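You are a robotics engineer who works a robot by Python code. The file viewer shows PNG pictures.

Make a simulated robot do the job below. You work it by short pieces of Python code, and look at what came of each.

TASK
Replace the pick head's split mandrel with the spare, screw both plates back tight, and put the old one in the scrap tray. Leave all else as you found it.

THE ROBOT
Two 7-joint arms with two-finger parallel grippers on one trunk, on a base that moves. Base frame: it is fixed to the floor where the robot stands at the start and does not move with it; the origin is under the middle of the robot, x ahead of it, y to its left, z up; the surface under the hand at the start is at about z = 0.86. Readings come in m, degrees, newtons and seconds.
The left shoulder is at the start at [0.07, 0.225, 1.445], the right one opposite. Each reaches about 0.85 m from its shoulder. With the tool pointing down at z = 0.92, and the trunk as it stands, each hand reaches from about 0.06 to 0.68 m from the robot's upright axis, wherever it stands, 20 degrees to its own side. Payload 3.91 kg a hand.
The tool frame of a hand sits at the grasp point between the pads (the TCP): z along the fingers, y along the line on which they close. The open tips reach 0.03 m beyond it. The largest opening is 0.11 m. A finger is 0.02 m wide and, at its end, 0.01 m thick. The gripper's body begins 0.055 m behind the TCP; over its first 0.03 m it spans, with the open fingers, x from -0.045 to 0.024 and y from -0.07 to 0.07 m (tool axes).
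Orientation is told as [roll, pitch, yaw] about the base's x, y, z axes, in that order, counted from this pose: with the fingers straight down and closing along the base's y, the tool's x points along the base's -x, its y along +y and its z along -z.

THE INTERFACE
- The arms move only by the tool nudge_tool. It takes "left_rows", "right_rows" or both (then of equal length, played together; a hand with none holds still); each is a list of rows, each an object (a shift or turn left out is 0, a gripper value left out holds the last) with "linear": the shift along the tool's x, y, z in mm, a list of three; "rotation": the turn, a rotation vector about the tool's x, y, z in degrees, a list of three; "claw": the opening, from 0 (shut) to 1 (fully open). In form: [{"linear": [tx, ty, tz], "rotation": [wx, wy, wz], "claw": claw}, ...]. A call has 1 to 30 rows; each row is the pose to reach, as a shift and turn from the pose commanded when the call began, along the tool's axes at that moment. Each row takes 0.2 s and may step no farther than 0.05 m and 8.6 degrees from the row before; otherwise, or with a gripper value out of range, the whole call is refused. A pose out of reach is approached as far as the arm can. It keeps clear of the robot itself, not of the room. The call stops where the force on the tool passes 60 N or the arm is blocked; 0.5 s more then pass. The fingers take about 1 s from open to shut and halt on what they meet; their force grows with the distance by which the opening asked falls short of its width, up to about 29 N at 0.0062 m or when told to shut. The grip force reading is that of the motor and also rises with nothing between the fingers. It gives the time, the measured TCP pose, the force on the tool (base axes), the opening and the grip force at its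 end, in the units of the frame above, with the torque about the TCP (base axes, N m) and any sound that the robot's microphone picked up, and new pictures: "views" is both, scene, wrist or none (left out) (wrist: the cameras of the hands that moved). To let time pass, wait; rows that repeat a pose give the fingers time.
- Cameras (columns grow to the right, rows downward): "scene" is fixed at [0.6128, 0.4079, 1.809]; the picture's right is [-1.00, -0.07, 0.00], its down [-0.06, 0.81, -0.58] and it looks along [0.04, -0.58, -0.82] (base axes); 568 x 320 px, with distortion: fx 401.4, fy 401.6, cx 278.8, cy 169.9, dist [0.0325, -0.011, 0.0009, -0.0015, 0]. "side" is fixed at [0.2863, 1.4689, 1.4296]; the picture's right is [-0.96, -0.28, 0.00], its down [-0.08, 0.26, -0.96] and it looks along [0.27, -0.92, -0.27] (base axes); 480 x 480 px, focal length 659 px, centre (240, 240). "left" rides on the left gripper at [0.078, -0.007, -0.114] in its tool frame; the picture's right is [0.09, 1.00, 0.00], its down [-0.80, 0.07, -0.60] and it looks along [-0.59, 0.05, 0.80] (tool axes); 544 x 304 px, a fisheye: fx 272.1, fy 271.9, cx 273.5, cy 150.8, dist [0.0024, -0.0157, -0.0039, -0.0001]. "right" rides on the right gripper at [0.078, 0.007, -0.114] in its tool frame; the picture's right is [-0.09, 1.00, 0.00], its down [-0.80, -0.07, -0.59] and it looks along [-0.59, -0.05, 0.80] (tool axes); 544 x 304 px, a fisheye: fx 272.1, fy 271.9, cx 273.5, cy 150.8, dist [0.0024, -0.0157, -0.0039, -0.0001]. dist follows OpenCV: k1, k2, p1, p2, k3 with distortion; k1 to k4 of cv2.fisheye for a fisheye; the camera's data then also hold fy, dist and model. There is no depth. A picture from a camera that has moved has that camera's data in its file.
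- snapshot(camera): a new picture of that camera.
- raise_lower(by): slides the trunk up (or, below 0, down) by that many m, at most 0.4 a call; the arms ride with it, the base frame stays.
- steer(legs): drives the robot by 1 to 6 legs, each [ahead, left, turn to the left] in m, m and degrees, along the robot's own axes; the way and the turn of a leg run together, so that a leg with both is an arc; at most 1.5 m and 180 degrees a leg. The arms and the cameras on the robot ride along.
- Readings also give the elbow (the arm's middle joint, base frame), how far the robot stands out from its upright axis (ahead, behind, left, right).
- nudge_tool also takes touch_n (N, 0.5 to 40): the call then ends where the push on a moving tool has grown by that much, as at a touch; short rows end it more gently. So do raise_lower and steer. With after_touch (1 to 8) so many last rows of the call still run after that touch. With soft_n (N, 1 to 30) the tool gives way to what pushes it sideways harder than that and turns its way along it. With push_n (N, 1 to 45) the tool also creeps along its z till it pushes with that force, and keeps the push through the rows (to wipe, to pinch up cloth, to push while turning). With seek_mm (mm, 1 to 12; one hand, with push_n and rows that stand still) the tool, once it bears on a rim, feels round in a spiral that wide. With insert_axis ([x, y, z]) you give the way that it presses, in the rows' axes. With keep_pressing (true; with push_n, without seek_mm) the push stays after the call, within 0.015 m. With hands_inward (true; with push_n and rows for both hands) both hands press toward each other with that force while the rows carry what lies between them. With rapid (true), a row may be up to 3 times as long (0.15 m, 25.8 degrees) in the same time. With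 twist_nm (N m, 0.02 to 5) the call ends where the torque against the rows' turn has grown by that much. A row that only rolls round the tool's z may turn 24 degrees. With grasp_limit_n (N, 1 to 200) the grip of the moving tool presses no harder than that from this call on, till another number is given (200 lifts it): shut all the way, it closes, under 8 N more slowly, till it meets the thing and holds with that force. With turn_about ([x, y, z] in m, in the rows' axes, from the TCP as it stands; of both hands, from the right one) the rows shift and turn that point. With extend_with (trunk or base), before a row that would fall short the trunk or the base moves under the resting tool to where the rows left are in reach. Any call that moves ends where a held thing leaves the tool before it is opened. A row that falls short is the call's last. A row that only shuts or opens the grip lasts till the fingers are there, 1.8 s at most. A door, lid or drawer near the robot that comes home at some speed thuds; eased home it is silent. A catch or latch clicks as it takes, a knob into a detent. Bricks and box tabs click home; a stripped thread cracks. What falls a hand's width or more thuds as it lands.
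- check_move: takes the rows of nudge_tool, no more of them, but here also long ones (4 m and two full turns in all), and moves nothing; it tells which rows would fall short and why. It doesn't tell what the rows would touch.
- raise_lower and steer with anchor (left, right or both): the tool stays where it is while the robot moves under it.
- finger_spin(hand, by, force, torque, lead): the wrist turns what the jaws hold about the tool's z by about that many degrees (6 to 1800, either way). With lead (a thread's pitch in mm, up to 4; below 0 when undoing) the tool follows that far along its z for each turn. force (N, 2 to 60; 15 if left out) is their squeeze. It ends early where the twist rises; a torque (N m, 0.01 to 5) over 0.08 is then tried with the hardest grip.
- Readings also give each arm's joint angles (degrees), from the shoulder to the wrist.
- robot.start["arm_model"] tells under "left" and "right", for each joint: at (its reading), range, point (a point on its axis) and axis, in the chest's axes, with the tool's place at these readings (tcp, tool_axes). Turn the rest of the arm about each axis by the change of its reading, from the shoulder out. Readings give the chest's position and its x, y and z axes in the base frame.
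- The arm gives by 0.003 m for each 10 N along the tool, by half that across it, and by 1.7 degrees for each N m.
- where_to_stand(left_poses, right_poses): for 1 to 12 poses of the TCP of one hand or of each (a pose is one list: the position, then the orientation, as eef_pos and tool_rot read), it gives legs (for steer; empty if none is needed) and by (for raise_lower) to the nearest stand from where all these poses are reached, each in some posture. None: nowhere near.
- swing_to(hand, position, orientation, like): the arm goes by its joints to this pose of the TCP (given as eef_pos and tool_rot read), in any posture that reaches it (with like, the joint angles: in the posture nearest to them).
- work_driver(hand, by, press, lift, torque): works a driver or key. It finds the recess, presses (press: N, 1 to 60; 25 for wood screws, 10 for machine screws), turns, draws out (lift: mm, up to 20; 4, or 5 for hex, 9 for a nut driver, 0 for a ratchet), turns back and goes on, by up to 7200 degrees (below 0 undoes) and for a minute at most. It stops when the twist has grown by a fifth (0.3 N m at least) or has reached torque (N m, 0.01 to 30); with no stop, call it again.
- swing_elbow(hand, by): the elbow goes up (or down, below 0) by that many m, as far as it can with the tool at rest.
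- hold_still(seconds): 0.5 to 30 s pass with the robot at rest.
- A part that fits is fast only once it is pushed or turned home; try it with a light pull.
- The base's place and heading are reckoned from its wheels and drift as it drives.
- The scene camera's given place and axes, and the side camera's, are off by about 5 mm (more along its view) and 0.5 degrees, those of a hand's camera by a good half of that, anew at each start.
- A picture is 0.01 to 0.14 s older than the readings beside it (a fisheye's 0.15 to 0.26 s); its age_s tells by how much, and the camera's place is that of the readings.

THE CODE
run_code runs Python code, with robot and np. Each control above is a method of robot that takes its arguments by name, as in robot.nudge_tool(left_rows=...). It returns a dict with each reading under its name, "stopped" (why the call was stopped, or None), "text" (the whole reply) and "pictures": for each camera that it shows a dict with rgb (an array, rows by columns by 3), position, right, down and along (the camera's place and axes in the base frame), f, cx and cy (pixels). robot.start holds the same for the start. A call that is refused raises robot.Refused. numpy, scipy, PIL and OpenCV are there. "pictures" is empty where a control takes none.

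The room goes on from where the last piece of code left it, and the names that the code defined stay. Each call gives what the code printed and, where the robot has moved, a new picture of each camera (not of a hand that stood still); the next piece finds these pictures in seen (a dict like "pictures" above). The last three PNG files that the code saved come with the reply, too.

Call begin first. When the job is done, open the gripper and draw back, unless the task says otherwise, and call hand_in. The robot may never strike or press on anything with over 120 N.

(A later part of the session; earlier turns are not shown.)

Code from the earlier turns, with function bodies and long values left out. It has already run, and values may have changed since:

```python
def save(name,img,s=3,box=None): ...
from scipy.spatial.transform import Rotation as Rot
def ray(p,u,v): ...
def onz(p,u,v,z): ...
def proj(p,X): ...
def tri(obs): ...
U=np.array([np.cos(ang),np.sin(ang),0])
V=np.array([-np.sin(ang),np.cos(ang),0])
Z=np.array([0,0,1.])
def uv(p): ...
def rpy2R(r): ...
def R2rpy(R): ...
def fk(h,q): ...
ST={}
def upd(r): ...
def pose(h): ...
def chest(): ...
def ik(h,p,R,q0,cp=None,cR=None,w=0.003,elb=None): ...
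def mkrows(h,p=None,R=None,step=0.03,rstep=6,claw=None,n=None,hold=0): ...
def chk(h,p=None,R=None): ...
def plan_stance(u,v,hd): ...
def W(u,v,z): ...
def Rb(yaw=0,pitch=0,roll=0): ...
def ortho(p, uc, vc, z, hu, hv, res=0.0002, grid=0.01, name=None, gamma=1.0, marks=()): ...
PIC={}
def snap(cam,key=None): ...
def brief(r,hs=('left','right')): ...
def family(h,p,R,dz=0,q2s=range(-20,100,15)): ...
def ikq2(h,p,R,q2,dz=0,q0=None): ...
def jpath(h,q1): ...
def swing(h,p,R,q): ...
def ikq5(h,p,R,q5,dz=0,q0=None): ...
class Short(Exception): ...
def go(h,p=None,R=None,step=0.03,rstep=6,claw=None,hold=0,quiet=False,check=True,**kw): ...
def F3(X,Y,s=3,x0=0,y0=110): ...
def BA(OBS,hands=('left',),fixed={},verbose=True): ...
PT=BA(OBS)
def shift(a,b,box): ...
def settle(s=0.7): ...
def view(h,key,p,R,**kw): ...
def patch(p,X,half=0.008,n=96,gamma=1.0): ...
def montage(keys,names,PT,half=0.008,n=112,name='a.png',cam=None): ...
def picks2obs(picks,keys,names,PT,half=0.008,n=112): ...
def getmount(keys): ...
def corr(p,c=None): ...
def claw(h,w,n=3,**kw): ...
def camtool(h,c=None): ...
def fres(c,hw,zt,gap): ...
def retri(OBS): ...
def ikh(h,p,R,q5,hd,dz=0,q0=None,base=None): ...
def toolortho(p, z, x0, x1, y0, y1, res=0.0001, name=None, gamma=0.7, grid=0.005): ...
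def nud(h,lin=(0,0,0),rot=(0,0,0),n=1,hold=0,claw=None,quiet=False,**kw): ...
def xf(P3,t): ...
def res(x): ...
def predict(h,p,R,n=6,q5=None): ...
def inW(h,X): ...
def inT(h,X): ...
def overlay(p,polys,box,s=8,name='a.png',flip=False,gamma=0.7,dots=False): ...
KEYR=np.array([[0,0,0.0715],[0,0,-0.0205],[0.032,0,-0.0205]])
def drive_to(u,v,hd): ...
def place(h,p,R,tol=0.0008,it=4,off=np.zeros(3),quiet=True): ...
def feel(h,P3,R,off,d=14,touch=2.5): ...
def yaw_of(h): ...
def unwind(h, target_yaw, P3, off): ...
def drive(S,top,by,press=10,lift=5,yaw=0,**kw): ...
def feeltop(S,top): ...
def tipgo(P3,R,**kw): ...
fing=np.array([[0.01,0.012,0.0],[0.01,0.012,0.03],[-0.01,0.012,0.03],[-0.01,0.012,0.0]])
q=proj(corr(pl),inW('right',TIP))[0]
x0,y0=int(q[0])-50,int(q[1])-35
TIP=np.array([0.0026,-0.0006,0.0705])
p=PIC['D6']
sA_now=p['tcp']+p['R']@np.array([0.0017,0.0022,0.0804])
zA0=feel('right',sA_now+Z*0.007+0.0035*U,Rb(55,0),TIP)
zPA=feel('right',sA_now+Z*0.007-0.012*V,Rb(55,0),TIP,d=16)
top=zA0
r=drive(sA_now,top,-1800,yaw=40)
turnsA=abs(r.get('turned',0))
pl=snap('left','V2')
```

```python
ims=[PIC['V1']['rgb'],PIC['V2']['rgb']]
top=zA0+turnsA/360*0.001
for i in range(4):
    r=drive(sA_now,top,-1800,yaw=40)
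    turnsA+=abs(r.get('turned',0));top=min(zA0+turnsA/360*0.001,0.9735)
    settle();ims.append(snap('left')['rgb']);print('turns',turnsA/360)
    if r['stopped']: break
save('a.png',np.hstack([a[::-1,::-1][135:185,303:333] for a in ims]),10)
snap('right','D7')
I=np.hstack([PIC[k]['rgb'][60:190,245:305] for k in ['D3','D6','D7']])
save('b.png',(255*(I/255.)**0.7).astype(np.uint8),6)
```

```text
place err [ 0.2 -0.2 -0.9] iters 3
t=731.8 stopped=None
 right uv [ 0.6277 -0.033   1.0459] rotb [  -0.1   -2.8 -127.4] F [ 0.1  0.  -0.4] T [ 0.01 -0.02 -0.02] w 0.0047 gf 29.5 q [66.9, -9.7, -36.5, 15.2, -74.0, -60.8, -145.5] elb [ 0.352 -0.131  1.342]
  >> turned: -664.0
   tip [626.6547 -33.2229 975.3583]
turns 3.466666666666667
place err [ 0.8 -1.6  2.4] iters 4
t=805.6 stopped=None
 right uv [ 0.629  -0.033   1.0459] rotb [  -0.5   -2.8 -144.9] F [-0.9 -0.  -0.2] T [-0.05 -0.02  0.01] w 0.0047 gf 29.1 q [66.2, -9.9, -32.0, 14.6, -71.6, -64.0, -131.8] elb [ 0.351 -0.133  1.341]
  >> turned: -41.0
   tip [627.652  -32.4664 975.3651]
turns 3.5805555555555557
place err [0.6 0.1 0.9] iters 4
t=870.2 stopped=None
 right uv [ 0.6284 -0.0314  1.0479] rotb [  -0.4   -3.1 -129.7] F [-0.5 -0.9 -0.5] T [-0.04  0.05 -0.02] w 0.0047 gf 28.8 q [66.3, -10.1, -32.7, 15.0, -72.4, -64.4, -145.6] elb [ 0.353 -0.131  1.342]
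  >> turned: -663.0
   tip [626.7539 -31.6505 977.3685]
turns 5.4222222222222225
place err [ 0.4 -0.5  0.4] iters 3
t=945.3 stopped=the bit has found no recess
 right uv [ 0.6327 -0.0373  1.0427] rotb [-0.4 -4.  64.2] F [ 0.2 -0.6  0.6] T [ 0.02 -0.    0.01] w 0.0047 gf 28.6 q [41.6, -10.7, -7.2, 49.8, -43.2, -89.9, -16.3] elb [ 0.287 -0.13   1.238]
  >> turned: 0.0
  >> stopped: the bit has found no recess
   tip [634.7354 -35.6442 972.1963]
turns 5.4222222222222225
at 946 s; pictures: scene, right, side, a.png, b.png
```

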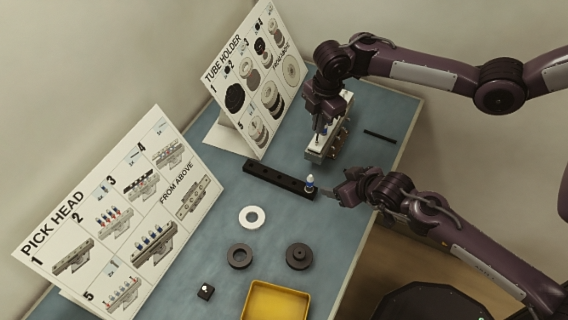

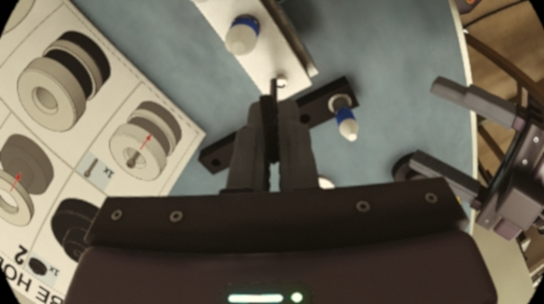

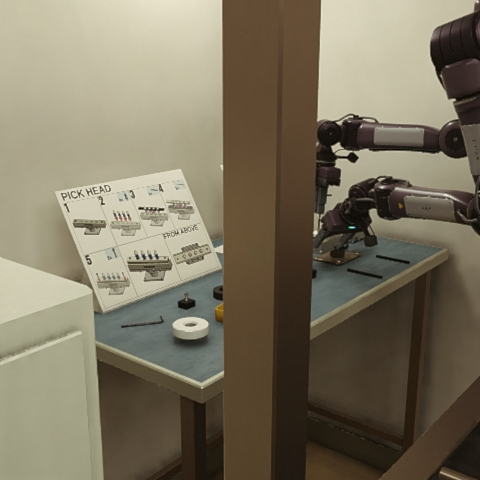

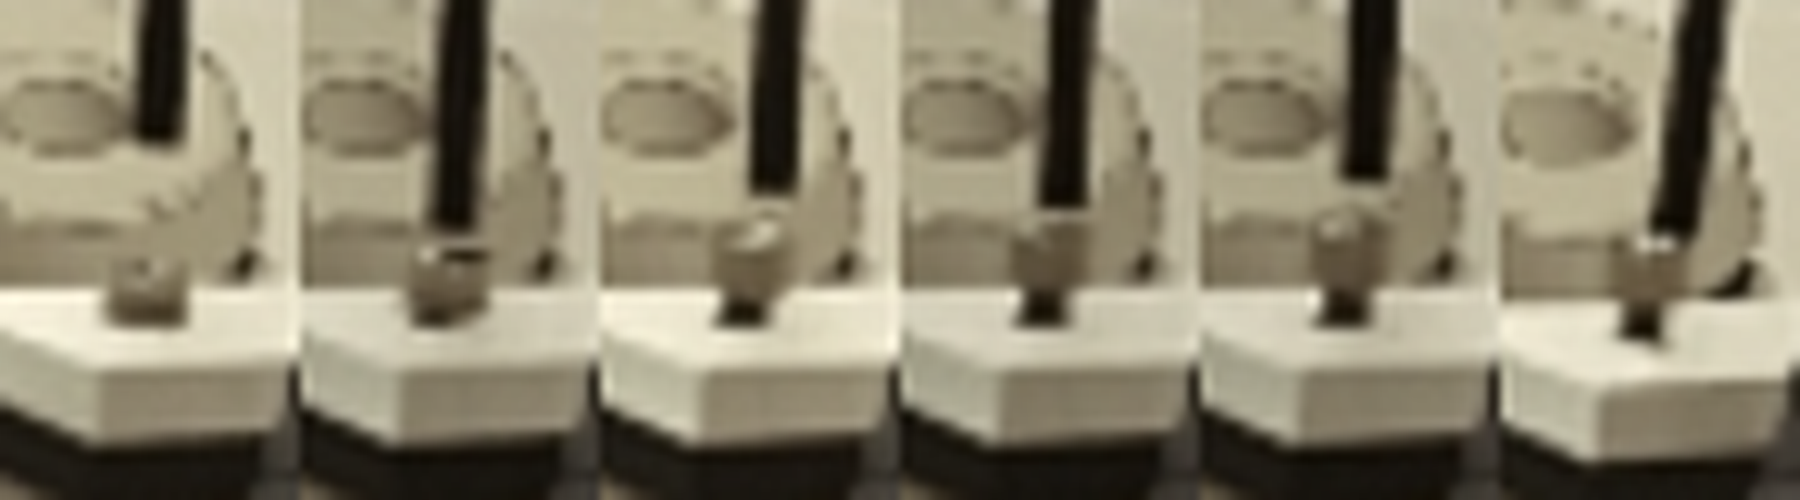

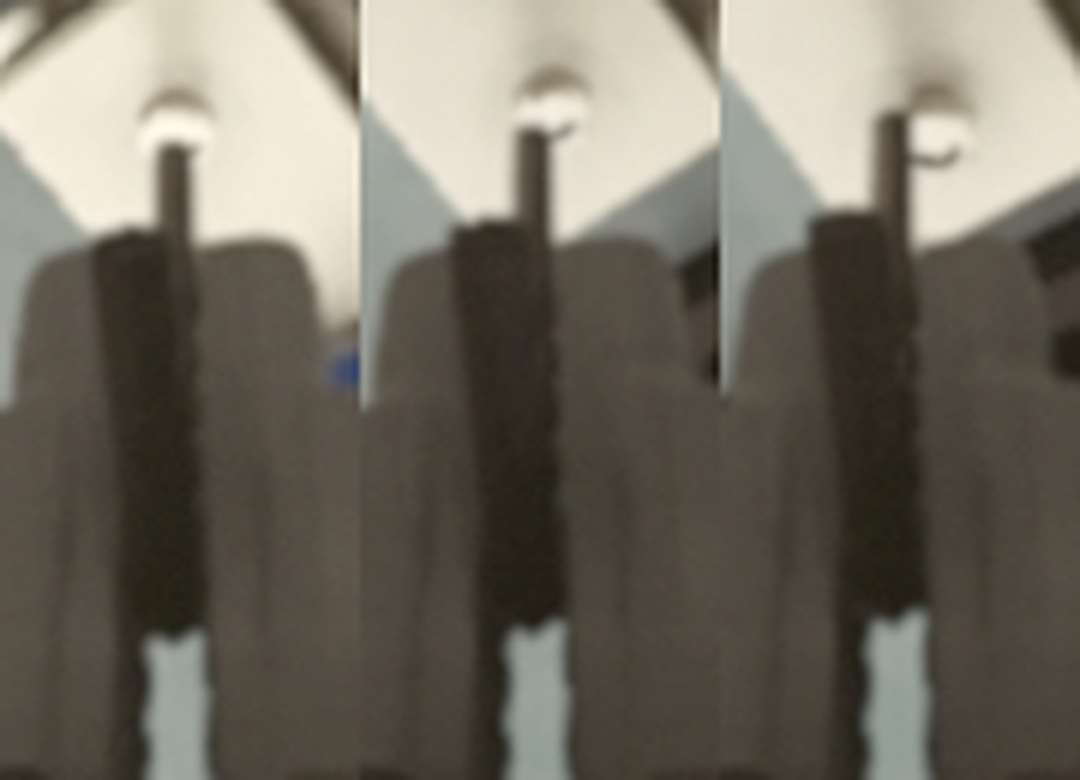

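```python
TIP=np.array([0.0046,-0.0006,0.0705])
nud('right',(0,0,-14),n=3,quiet=True)
tipgo(W(0.57,-0.08,0.985),Rb(70,0))
def RF(x,y,z):
    X,Y,h=ST['robot x, y, heading']; return np.array([X,Y,0])+Rot.from_euler('z',h,degrees=True).apply([x,y,z])
r=go('right',W(0.42,-0.10,1.04),Rb(75,0))
r=go('right',RF(0.26,-0.12,1.0),Rb(70,-5))
r=go('left',W(0.48,0.16,1.03),Rb(-15,-25))
r=go('left',RF(0.40,0.17,1.05),Rb(45,0))
plan_stance(0.184,-0.055,-39)
```

```text
t=948.7 stopped=None
 right uv [ 0.5746 -0.0778  1.0574] rotb [ 0.3  0.3 70.1] F [ 0.3 -0.7 -0.5] T [ 0.01 -0.04  0.01] w 0.0047 gf 29.0 q [25.9, -9.7, -8.8, 76.0, -20.7, -104.1, -45.6] elb [ 0.222 -0.124  1.185]
t=950.5 stopped=None
 right uv [ 0.4211 -0.0991  1.0384] rotb [-0.1  0.  75.1] F [-0.3 -0.6 -0.7] T [-0.01  0.02  0.  ] w 0.0047 gf 28.9 q [-4.4, -4.6, -10.6, 110.0, -18.7, -107.1, -54.7] elb [ 0.069 -0.13   1.144]
t=952.3 stopped=None
 right uv [ 0.2723 -0.0796  0.9978] rotb [ 0.  -5.6 70.1] F [-0.2 -0.1  0.1] T [0.02 0.04 0.03] w 0.0047 gf 29.3 q [-36.0, 2.9, -12.5, 128.2, -18.7, -90.0, -47.4] elb [-0.09  -0.146  1.191]
t=953.7 stopped=None
 left uv [0.4777 0.1621 1.0306] rotb [ -0.3 -25.  -15.2] F [ 0.6 -0.7  1.5] T [ 0.01 -0.01 -0.02] w 0.0695 gf 0.0 q [-15.5, 3.0, -18.5, 117.8, 27.2, -75.8, -17.2] elb [0.071 0.303 1.153]
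t=956.4 stopped=None
 left uv [0.454  0.1874 1.0491] rotb [ 0.3 -0.3 45.1] F [-0.3  0.3 -0.2] T [ 0.03 -0.04  0.01] w 0.0695 gf 0.0 q [4.7, 19.6, -33.2, 111.4, 53.2, -113.5, 35.5] elb [0.184 0.374 1.161]
left_eef_pos [ 0.6027 -0.1772  1.0491]
right_eef_pos [ 0.3078 -0.3105  0.9985]
left_elbow [0.4689 0.1227 1.1608]
right_elbow [-0.0364 -0.1813  1.1916]
at 956 s; pictures: scene, right, left, side
```

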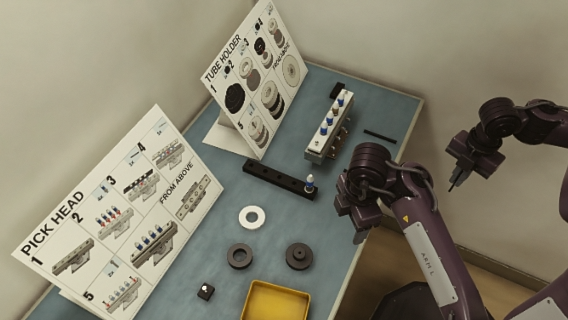

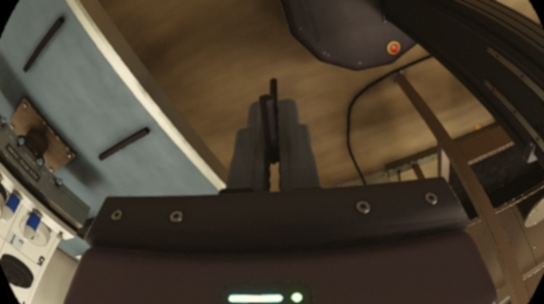

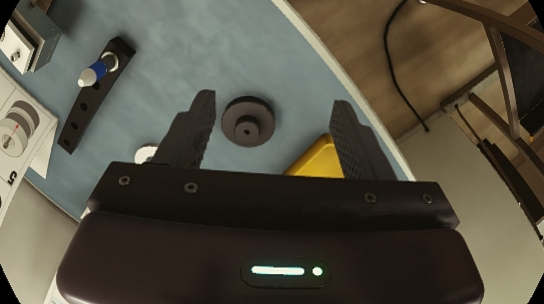

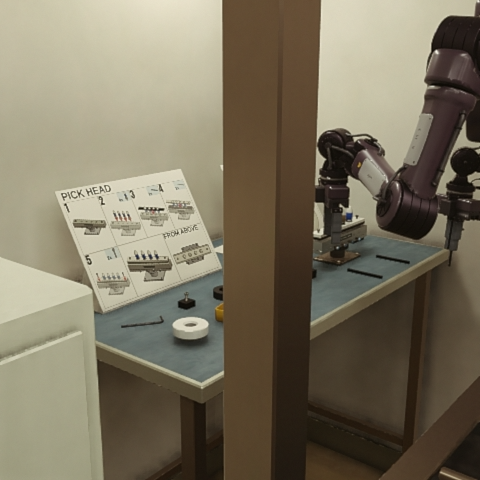

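```python
r=go('left',RF(0.35,0.17,1.03),Rb(60,0),quiet=True)
drive_to(0.184,-0.055,-39)
view('left','E1',W(0.60,-0.22,1.05),Rb(30,0))
view('left','E2',W(0.66,-0.31,1.0),Rb(15,0))
view('left','E3',W(0.69,-0.345,0.95),Rb(10,0))
EK=['E1','E2','E3']
PT['k1'][2]=PT['k2'][2]=0.876
PT['k1']=W(0.691,-0.328,0.876)
montage(EK,['sA','sB','m3','m4','cFR','cNR','k1','k2'],PT,half=0.012,n=144)
```

```text
None
None
base [ 0.1871 -0.054   0.    ] -39.599999999999994
t=961.5 stopped=None
 left uv [ 0.5597 -0.148   1.032 ] rotb [-0.3 -0.2 28.2] F [-0.4  0.7  0.1] T [-0.01 -0.02  0.04] w 0.0695 gf 0.1 q [-2.5, 24.8, -38.0, 118.1, 61.3, -110.1, 49.5] elb [0.456 0.157 1.165]
 right uv [ 0.3036 -0.3113  0.9987] rotb [-0.4 -5.5 38.3] F [-0.   0.5  0.4] T [-0.01 -0.    0.02] w 0.0047 gf 29.3 q [-36.3, 3.3, -12.6, 128.5, -18.7, -89.9, -47.2] elb [-0.036 -0.181  1.191]
t=962.7 stopped=None
 left uv [ 0.6035 -0.222   1.0507] rotb [ 0.2 -0.1 30.1] F [-0.   0.3 -0.1] T [-0.01  0.03 -0.01] w 0.0695 gf 0.1 q [11.7, 16.4, -37.7, 104.8, 55.5, -114.5, 52.8] elb [0.485 0.081 1.163]
t=964.7 stopped=None
 left uv [ 0.6577 -0.3143  0.9963] rotb [ 0.   0.4 15.1] F [-0.1  0.3 -1.2] T [ 0.   -0.01  0.  ] w 0.0695 gf 0.0 q [21.3, -4.2, -24.1, 74.2, 45.3, -97.5, 33.6] elb [ 0.457 -0.032  1.174]
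t=967.0 stopped=None
 left uv [ 0.6895 -0.3448  0.953 ] rotb [-0.1  0.1 10. ] F [ 0.1 -0.2 -0.2] T [-0.02  0.    0.  ] w 0.0695 gf 0.0 q [28.0, -10.1, -13.1, 55.7, 26.7, -84.7, 39.4] elb [ 0.464 -0.072  1.191]
at 968 s; pictures: scene, right, left, side, a.png
```

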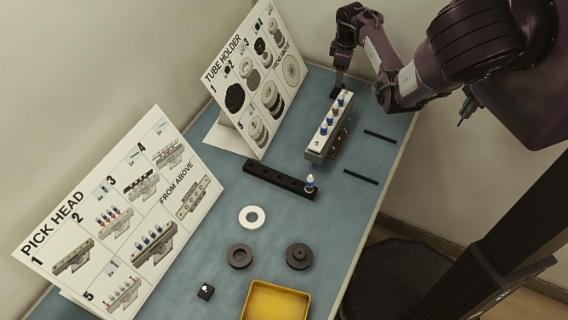

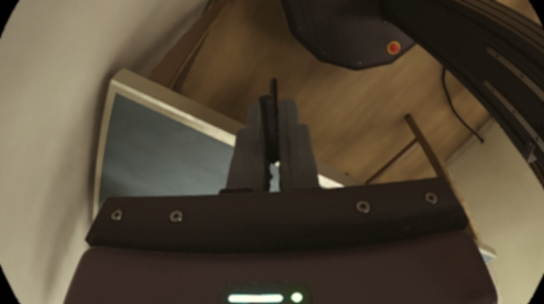

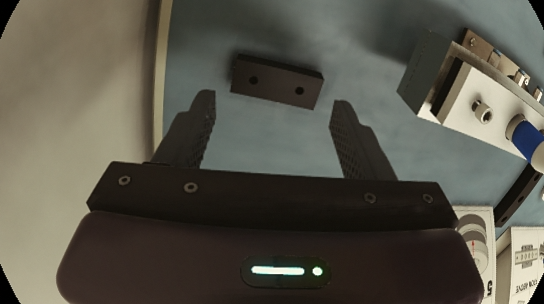

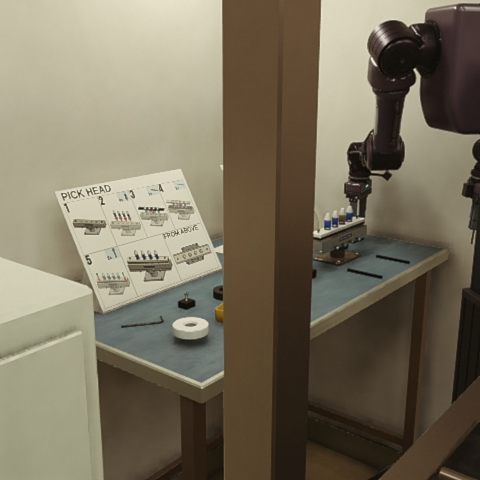

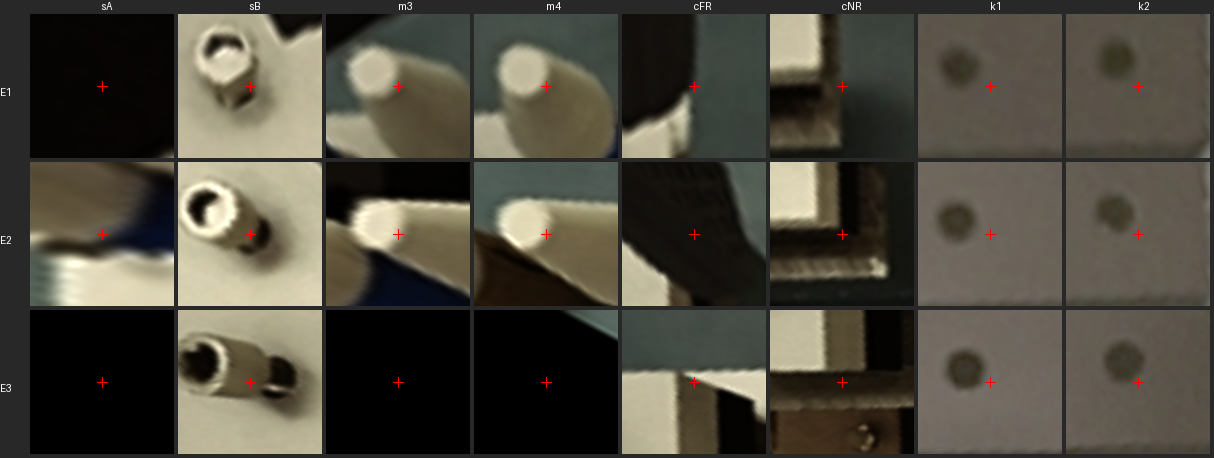

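```python
NM3=['sA','sB','m3','m4','cFR','cNR','k1','k2']
OE=picks2obs({'E1':dict(sB=(225,55),m3=(372,72),m4=(524,72),cNR=(821,69),k1=(959,66),k2=(1116,59)),
'E2':dict(sB=(209,208),m3=(378,223),m4=(524,223),cNR=(819,218),k1=(956,221),k2=(1114,212)),
'E3':dict(sB=(199,364),cFR=(677,373),cNR=(823,370),k1=(966,369),k2=(1123,361))},EK,NM3,PT,0.012,144)
N=retri({k:{n:v for n,v in d.items() if n!='cFR'} for k,d in OE.items()})
PT0={k:v.copy() for k,v in PT.items()}
for k in PT: PT[k]=PT[k]+W(0.0023,0.0035,0)
PT['k1']=N['k1'];PT['k2']=N['k2']
claw('left',0.024)
r=go('left',W(0.68,-0.33,1.03),Rb(10,0),quiet=True)
SB=PT['sB']+Z*0.0043
place('left',SB+Z*0.040,Rb(10,0),quiet=False)
p=snap('left');zt=inT('left',SB)[0];print(zt*1000)
toolortho(p,zt[2],-0.025,0.03,-0.025,0.025,name='a.png',gamma=1.2)
```

```text
cNR [ 618.0881 -262.6399  959.569 ]
k1 [ 694.2629 -322.9636  874.4403]
k2 [ 695.383  -359.1202  874.0324]
m3 [ 633.7071 -156.6857 1005.3835]
m4 [ 634.2564 -198.0417 1005.8713]
sB [ 635.887  -245.0021  970.0645]
t=976.3 stopped=None
 left uv [ 0.6359 -0.2457  1.0105] rotb [ 0.  -0.2 10.3] F [-0.   0.1 -0.1] T [0.   0.   0.01] w 0.0238 gf 0.0 q [7.9, 3.8, -21.9, 95.1, 29.5, -102.5, 42.1] elb [0.441 0.045 1.152]
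place err [ 0.3 -0.6  0.6] iters 4
[ 0.2939  0.6237 40.5869]
at 976 s; pictures: scene, left, side, a.png
```

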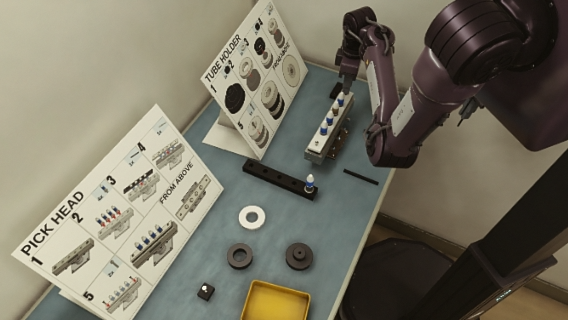

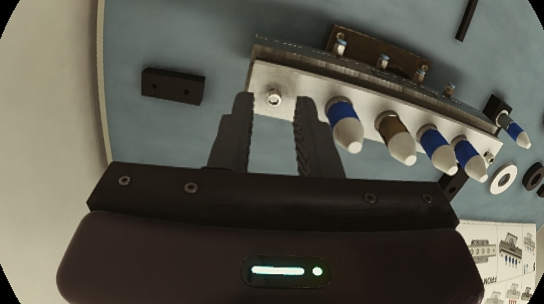

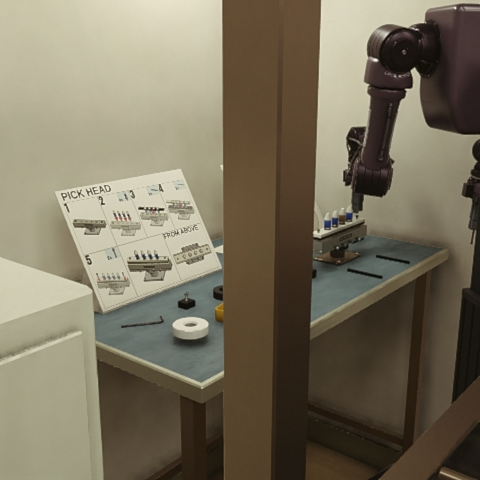

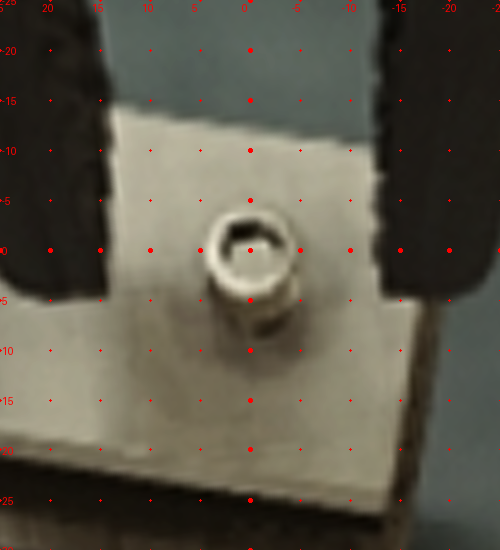

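```python
r=nud('left',(0,0,17),n=4);settle()
p=snap('left','SB0');zt=inT('left',SB)[0];print(zt*1000)
toolortho(p,zt[2],-0.015,0.025,-0.02,0.02,name='a.png',gamma=1.0)
```

```text
t=977.5 stopped=None
 left uv [ 0.6353 -0.2447  0.9914] rotb [ 0.1 -0.2 10.2] F [-0.6  0.2 -0.2] T [-0.01  0.01 -0.02] w 0.0238 gf 0.0 q [7.0, 2.6, -21.0, 92.7, 29.4, -99.4, 41.2] elb [0.429 0.041 1.149]
[ 0.0486 -0.1558 21.8876]
at 978 s; pictures: scene, left, side, a.png
```

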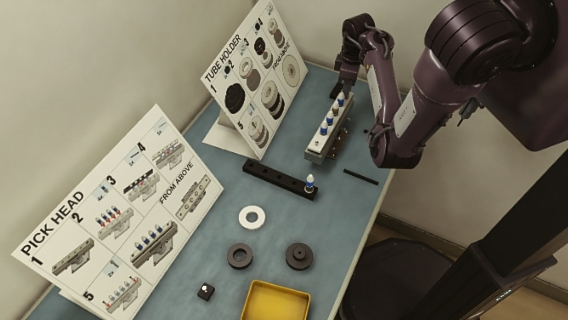

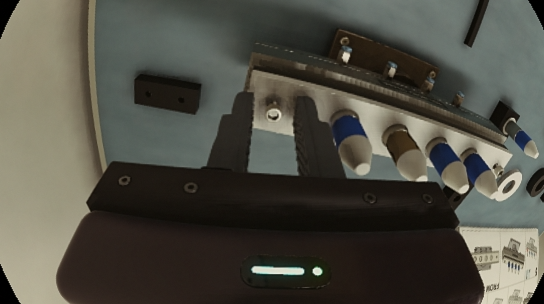

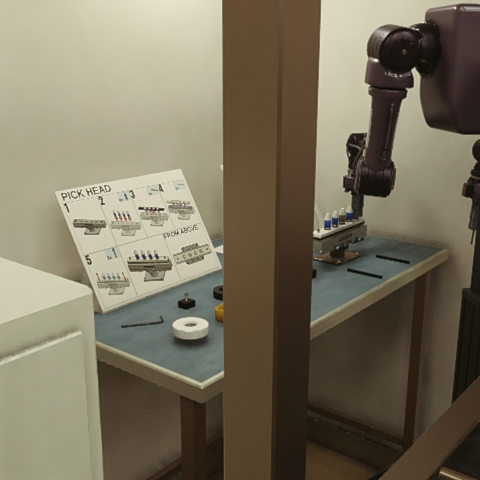

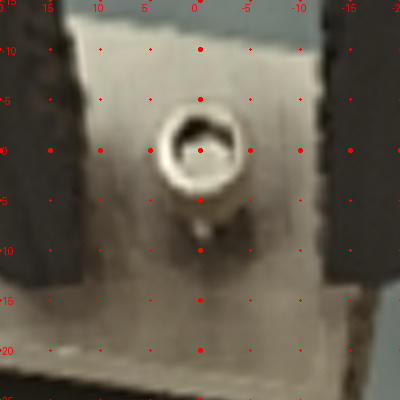

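```python
nud('left',(0,0,-1.2),quiet=True)
claw('left',0.012);r=claw('left',0.0,n=3);r=settle();brief(r,['left'])
SB_GRIP=pose('left');snap('left','SB1')
r=nud('left',(0,0,-24),n=16,touch_n=4)
settle();p=snap('left','SB2')
save('a.png',np.hstack([PIC[k]['rgb'][::-1,::-1][150:250,220:320] for k in ['SB1','SB2']]),8)
```

```text
t=981.7 stopped=None
 left uv [ 0.6362 -0.2442  0.9925] rotb [ 0.1 -0.2 10.3] F [ 0.4 -0.  -0.7] T [-0.02  0.01 -0.01] w 0.0085 gf 28.8 q [7.2, 2.7, -21.0, 92.9, 29.4, -99.7, 41.3] elb [0.43  0.042 1.151]
t=985.3 stopped=None
 left uv [ 0.6348 -0.2446  1.0164] rotb [ 0.1 -0.1 10.3] F [ 0.2  0.4 -0.2] T [-0.01 -0.    0.02] w 0.0085 gf 28.7 q [8.3, 4.3, -22.3, 96.1, 29.5, -103.8, 42.5] elb [0.44  0.046 1.146]
at 986 s; pictures: scene, left, side, a.png
```

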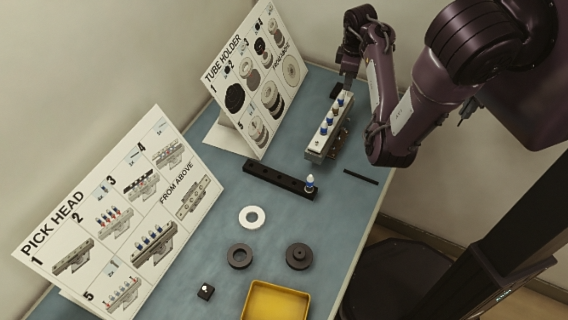

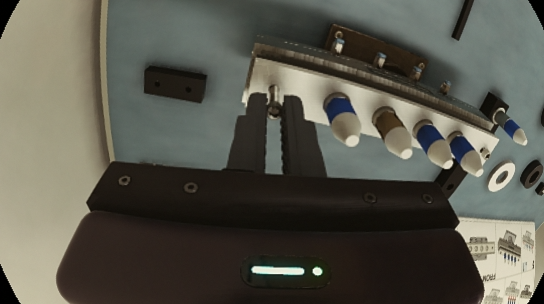

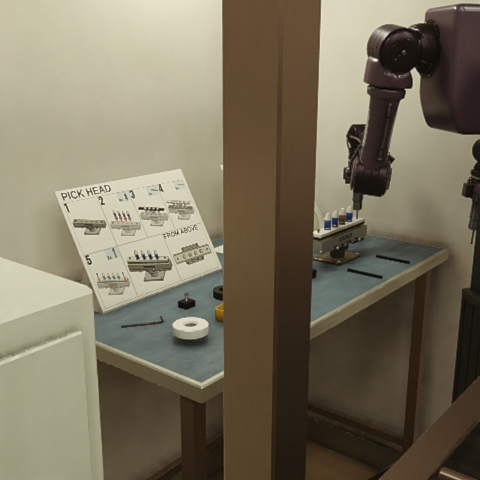

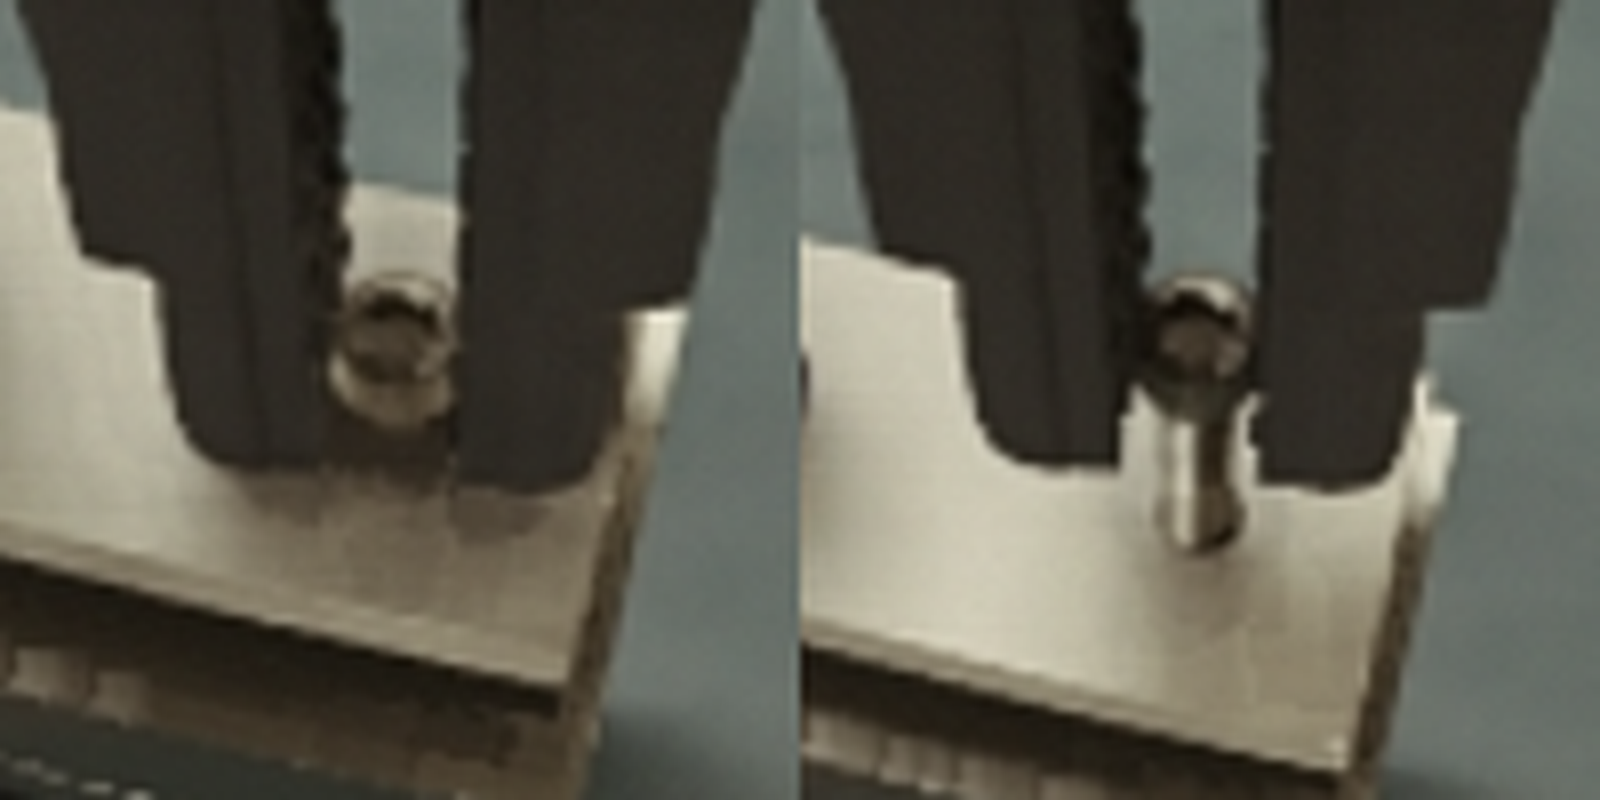

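```python
r=nud('left',(0,0,-14),n=8,touch_n=4)
settle();p=snap('left','SB3')
ax=np.array([[0,0,z] for z in np.arange(0.0225,0.066,0.005)])
overlay(p,[inW('left',ax)],(250,65,300,130),14,'a.png',flip=True,dots=True,gamma=0.9)
```

```text
t=988.1 stopped=None
 left uv [ 0.6357 -0.2442  1.0327] rotb [ 0.1 -0.2 10.3] F [-0.2  0.7  0. ] T [ 0.01  0.04 -0.02] w 0.0085 gf 29.4 q [9.2, 5.2, -22.8, 97.9, 29.4, -106.3, 43.2] elb [0.444 0.045 1.154]
at 989 s; pictures: scene, left, side, a.png
```

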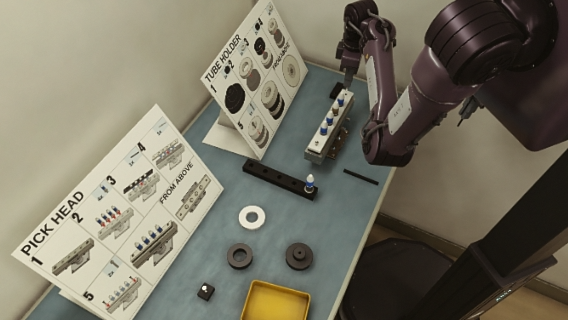

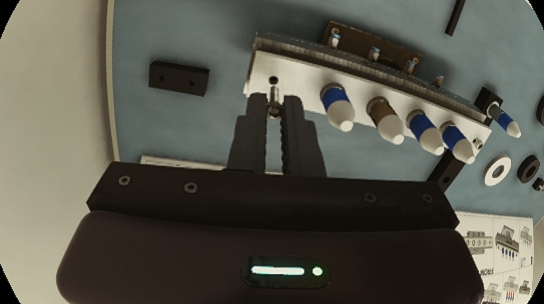

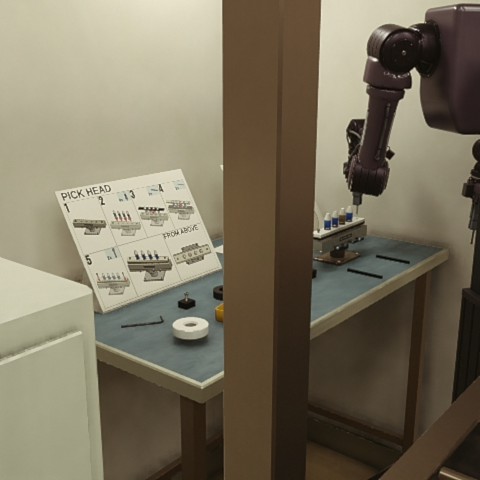

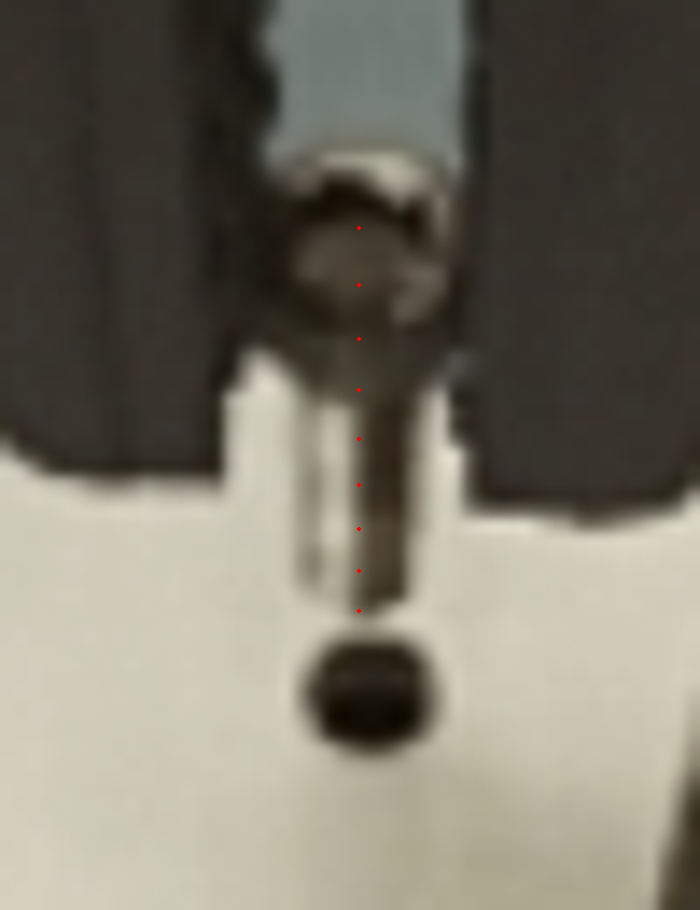

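```python
STIP=np.array([0,0.0002,0.057])
r=go('left',W(0.694,-0.323,1.025),Rb(10,0),quiet=True)
r=go('left',W(0.694,-0.323,0.96),Rb(10,0),quiet=True)
place('left',PT['k1']+Z*0.016,Rb(10,0),off=STIP,quiet=False)
p=snap('left','HK1');zt=inT('left',PT['k1'])[0];print(zt*1000)
toolortho(p,zt[2],-0.02,0.02,-0.045,0.02,name='a.png',gamma=0.5)
```

```text
t=994.9 stopped=None
 left uv [ 0.694  -0.3236  0.947 ] rotb [ 0.   0.  10.2] F [0.4 0.1 1. ] T [-0.03  0.01 -0.01] w 0.0085 gf 28.6 q [24.9, -7.8, -12.8, 60.3, 24.1, -85.8, 40.6] elb [ 0.465 -0.051  1.184]
place err [-0.3 -0.4 -0.4] iters 3
[-0.3787  0.5632 72.5597]
at 995 s; pictures: scene, left, side, a.png
```

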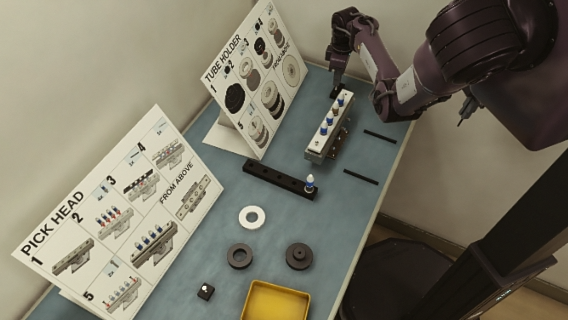

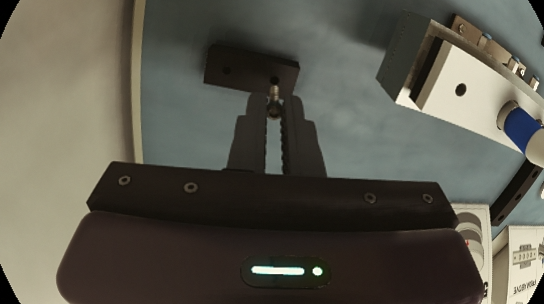

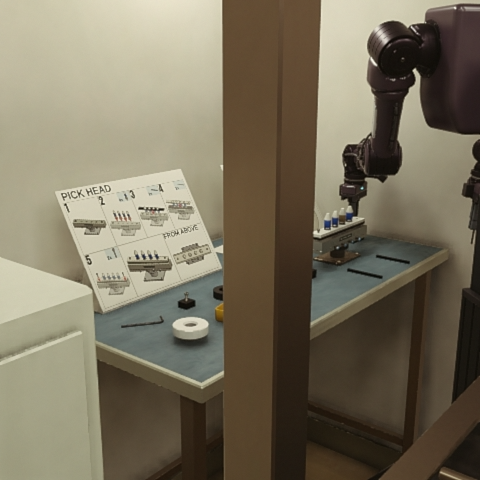

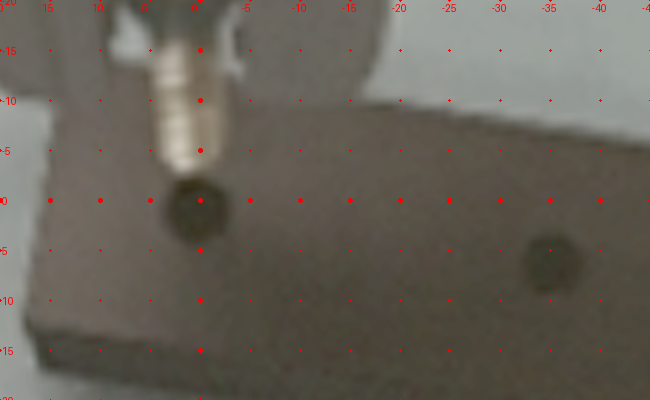

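```python
r=nud('left',(1.0,0.2,11),n=4,quiet=True);settle()
p=snap('left','HK2');zt=inT('left',PT['k1'])[0];print(zt*1000)
toolortho(p,zt[2],-0.02,0.02,-0.045,0.02,name='a.png',gamma=0.5)
```

```text
[-0.7934 -0.7777 61.2597]
at 997 s; pictures: scene, left, side, a.png
```

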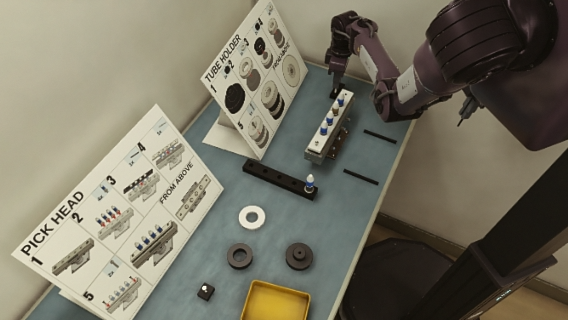

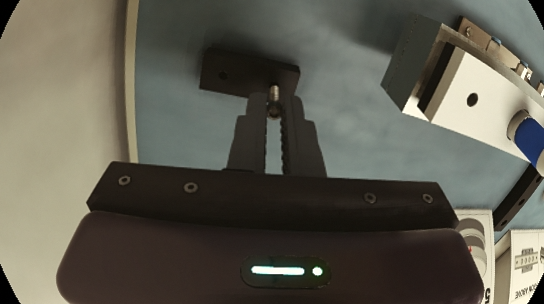

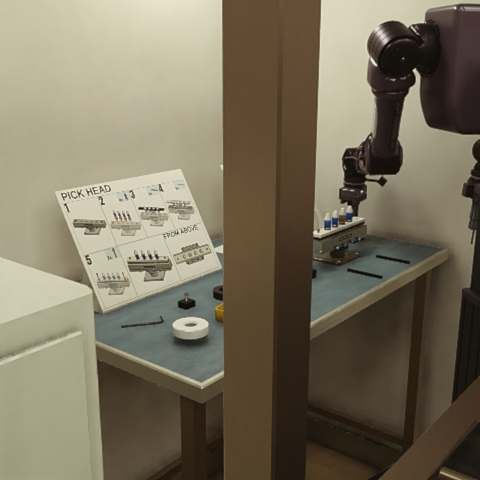

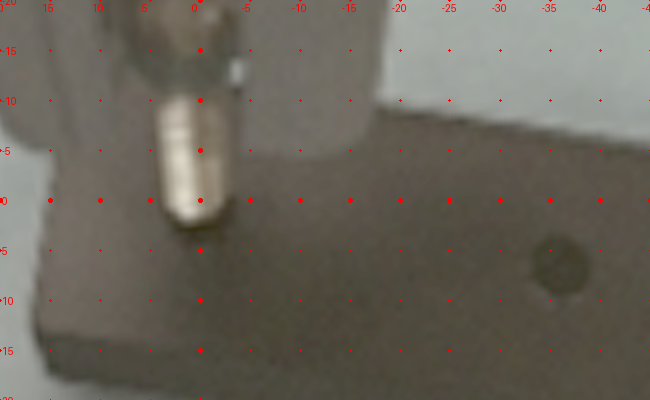

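```python
r=nud('left',(0.5,-0.9,0),n=1,quiet=True);settle(0.5)
z0=pose('left')[0][2]
r=nud('left',(0,0,22),n=28,touch_n=2.5);settle()
print('went',(z0-pose('left')[0][2])*1000)
p=snap('left','HK3');zt=inT('left',PT['k1'])[0];print(zt*1000)
toolortho(p,zt[2],-0.02,0.02,-0.045,0.02,name='a.png',gamma=0.5)
```

```text
t=1002.9 stopped=stopped in row 25 (left hand): the force on the tool changed by as much as was asked; the commanded pose now lies on the row's line, as far along as the tool got
 left uv [ 0.6919 -0.3236  0.9184] rotb [ 0.   0.  10.2] F [-0.2 -0.1 -0.3] T [-0.01  0.03 -0.01] w 0.0085 gf 29.3 q [25.8, -9.1, -10.4, 54.0, 22.5, -80.3, 40.8] elb [ 0.46  -0.061  1.183]
  >> stopped in row 25 (left hand): the force on the tool changed by as much as was asked; the commanded pose now lies on the row's line, as far along as the tool got
went 16.69999999999994
[-1.4231 -0.8365 44.6597]
at 1004 s; pictures: scene, left, side, a.png
```

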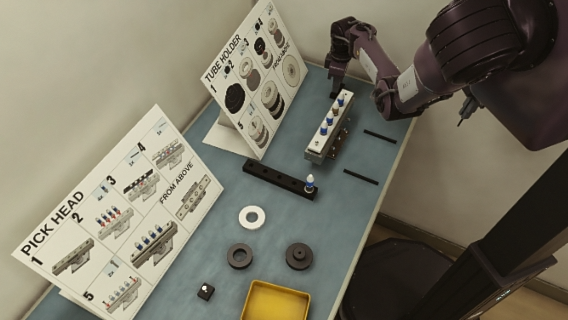

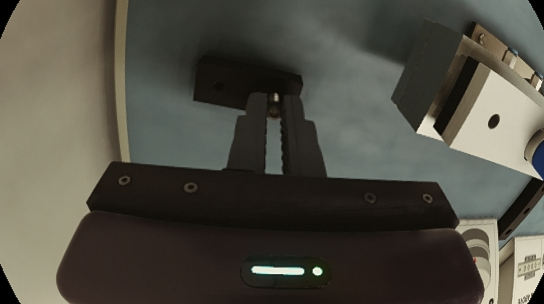

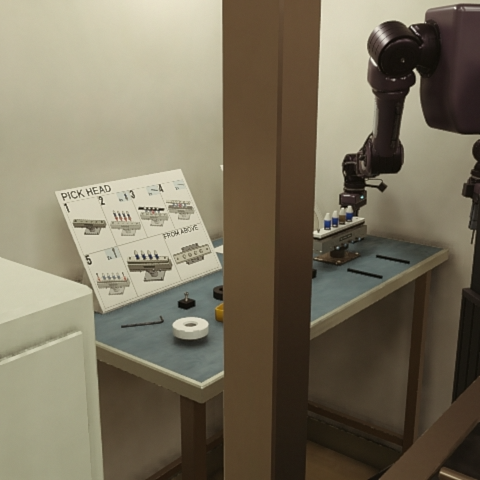

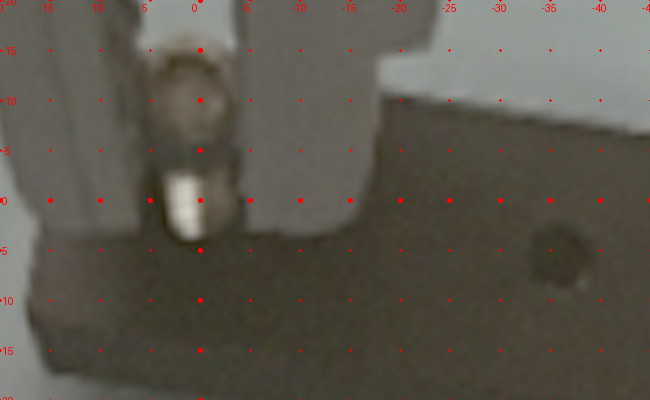

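```python
K1_GRIP=pose('left')
claw('left',0.022);settle(0.5);snap('left','HK4')
nud('left',(0,0,-30),n=4,quiet=True)
r=go('left',W(0.692,-0.323,1.03),Rb(15,0),quiet=True);settle(0.5);snap('left','HK5')
r=go('left',W(0.69,-0.27,1.05),Rb(25,0),quiet=True)
r=go('left',W(0.66,-0.04,1.05),Rb(35,0))
SA=PT['sA']+Z*0.0043
place('left',SA+Z*0.040,Rb(35,0),quiet=False)
p=snap('left');zt=inT('left',SA)[0];print(zt*1000)
toolortho(p,zt[2],-0.025,0.03,-0.025,0.025,name='a.png',gamma=1.2)
save('b.png',np.hstack([(255*(PIC[k]['rgb'][::-1,::-1][160:290,230:360]/255.)**0.6).astype(np.uint8) for k in ['HK4','HK5']]),5)
```

```text
t=1011.5 stopped=None
 left uv [ 0.6607 -0.0425  1.0504] rotb [ 0.1 -0.2 35.1] F [0.9 0.9 0.3] T [0.04 0.02 0.02] w 0.0225 gf 0.1 q [-13.4, 14.4, 0.3, 119.7, 42.1, -111.0, 37.7] elb [0.395 0.159 1.154]
t=1014.8 stopped=None
 left uv [ 0.632  -0.0298  1.0096] rotb [-0.3  0.  34.6] F [-0.1  0.6 -0.1] T [ 0.03 -0.01  0.05] w 0.0225 gf 0.1 q [-20.4, 8.4, 1.2, 119.6, 44.0, -102.1, 32.6] elb [0.346 0.161 1.161]
place err [ 0.3 -0.5 -0.4] iters 2
[-0.0131  0.8426 39.6093]
at 1015 s; pictures: scene, left, side, a.png, b.png
```

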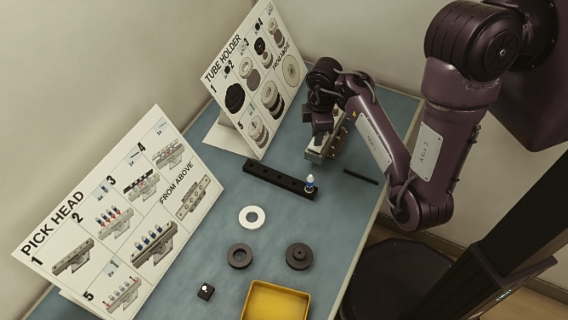

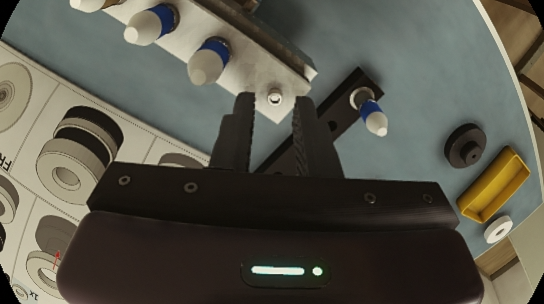

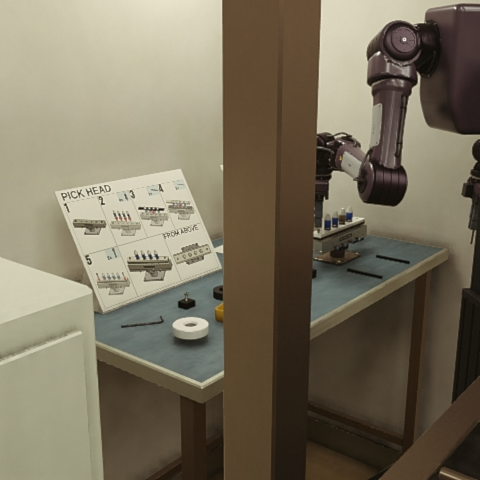

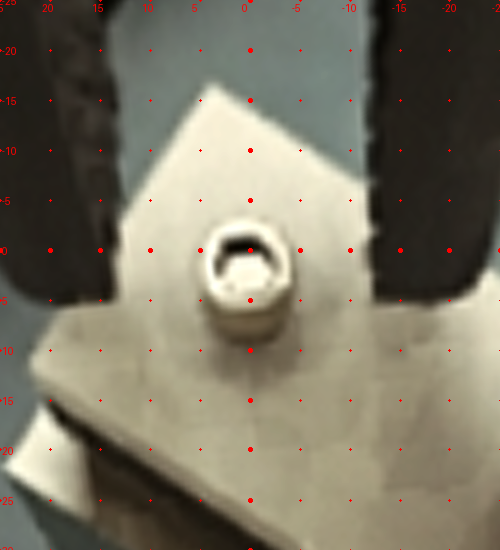

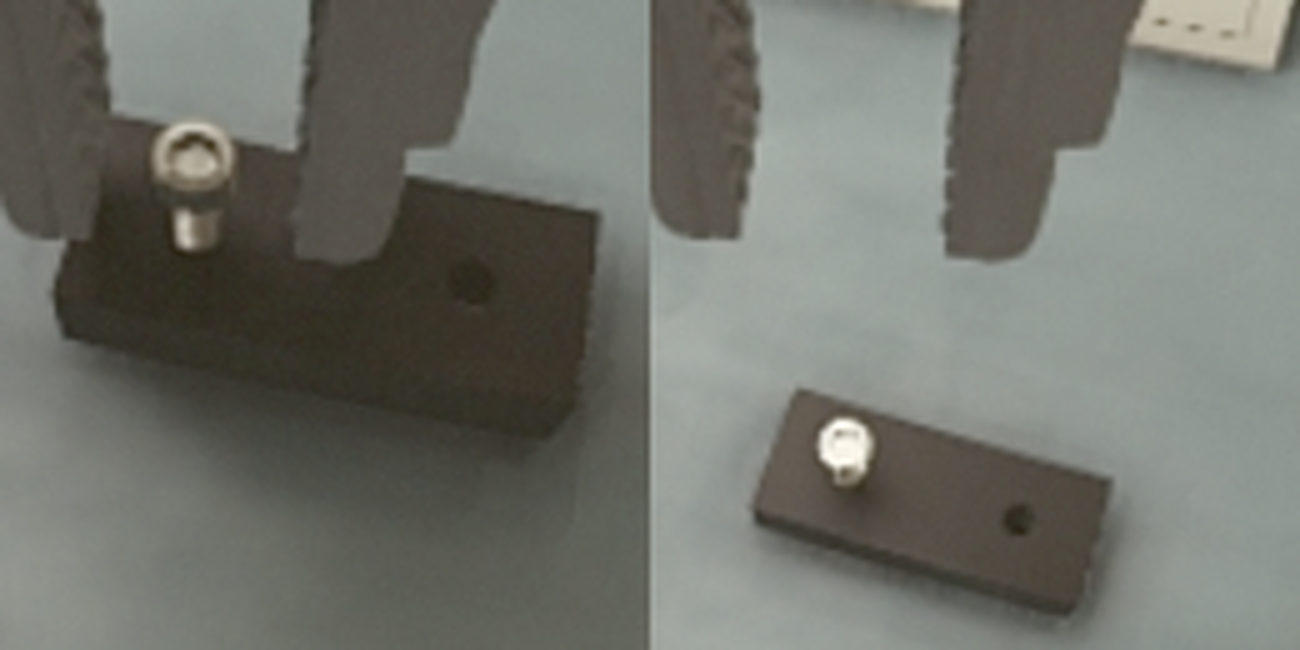

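```python
r=nud('left',(1.2,0.3,16.5),n=4);settle()
p=snap('left','SA0');zt=inT('left',SA)[0];print(zt*1000)
toolortho(p,zt[2],-0.015,0.025,-0.02,0.02,name='a.png',gamma=1.0)
```

```text
t=1015.9 stopped=None
 left uv [ 0.6302 -0.0292  0.993 ] rotb [-0.3  0.1 34.6] F [ 0.4 -0.2 -0.1] T [0.03 0.01 0.01] w 0.0225 gf 0.0 q [-20.4, 6.0, 1.9, 117.3, 44.1, -99.2, 30.8] elb [0.336 0.153 1.155]
[-1.2489 -0.6727 23.3185]
at 1017 s; pictures: scene, left, side, a.png
```

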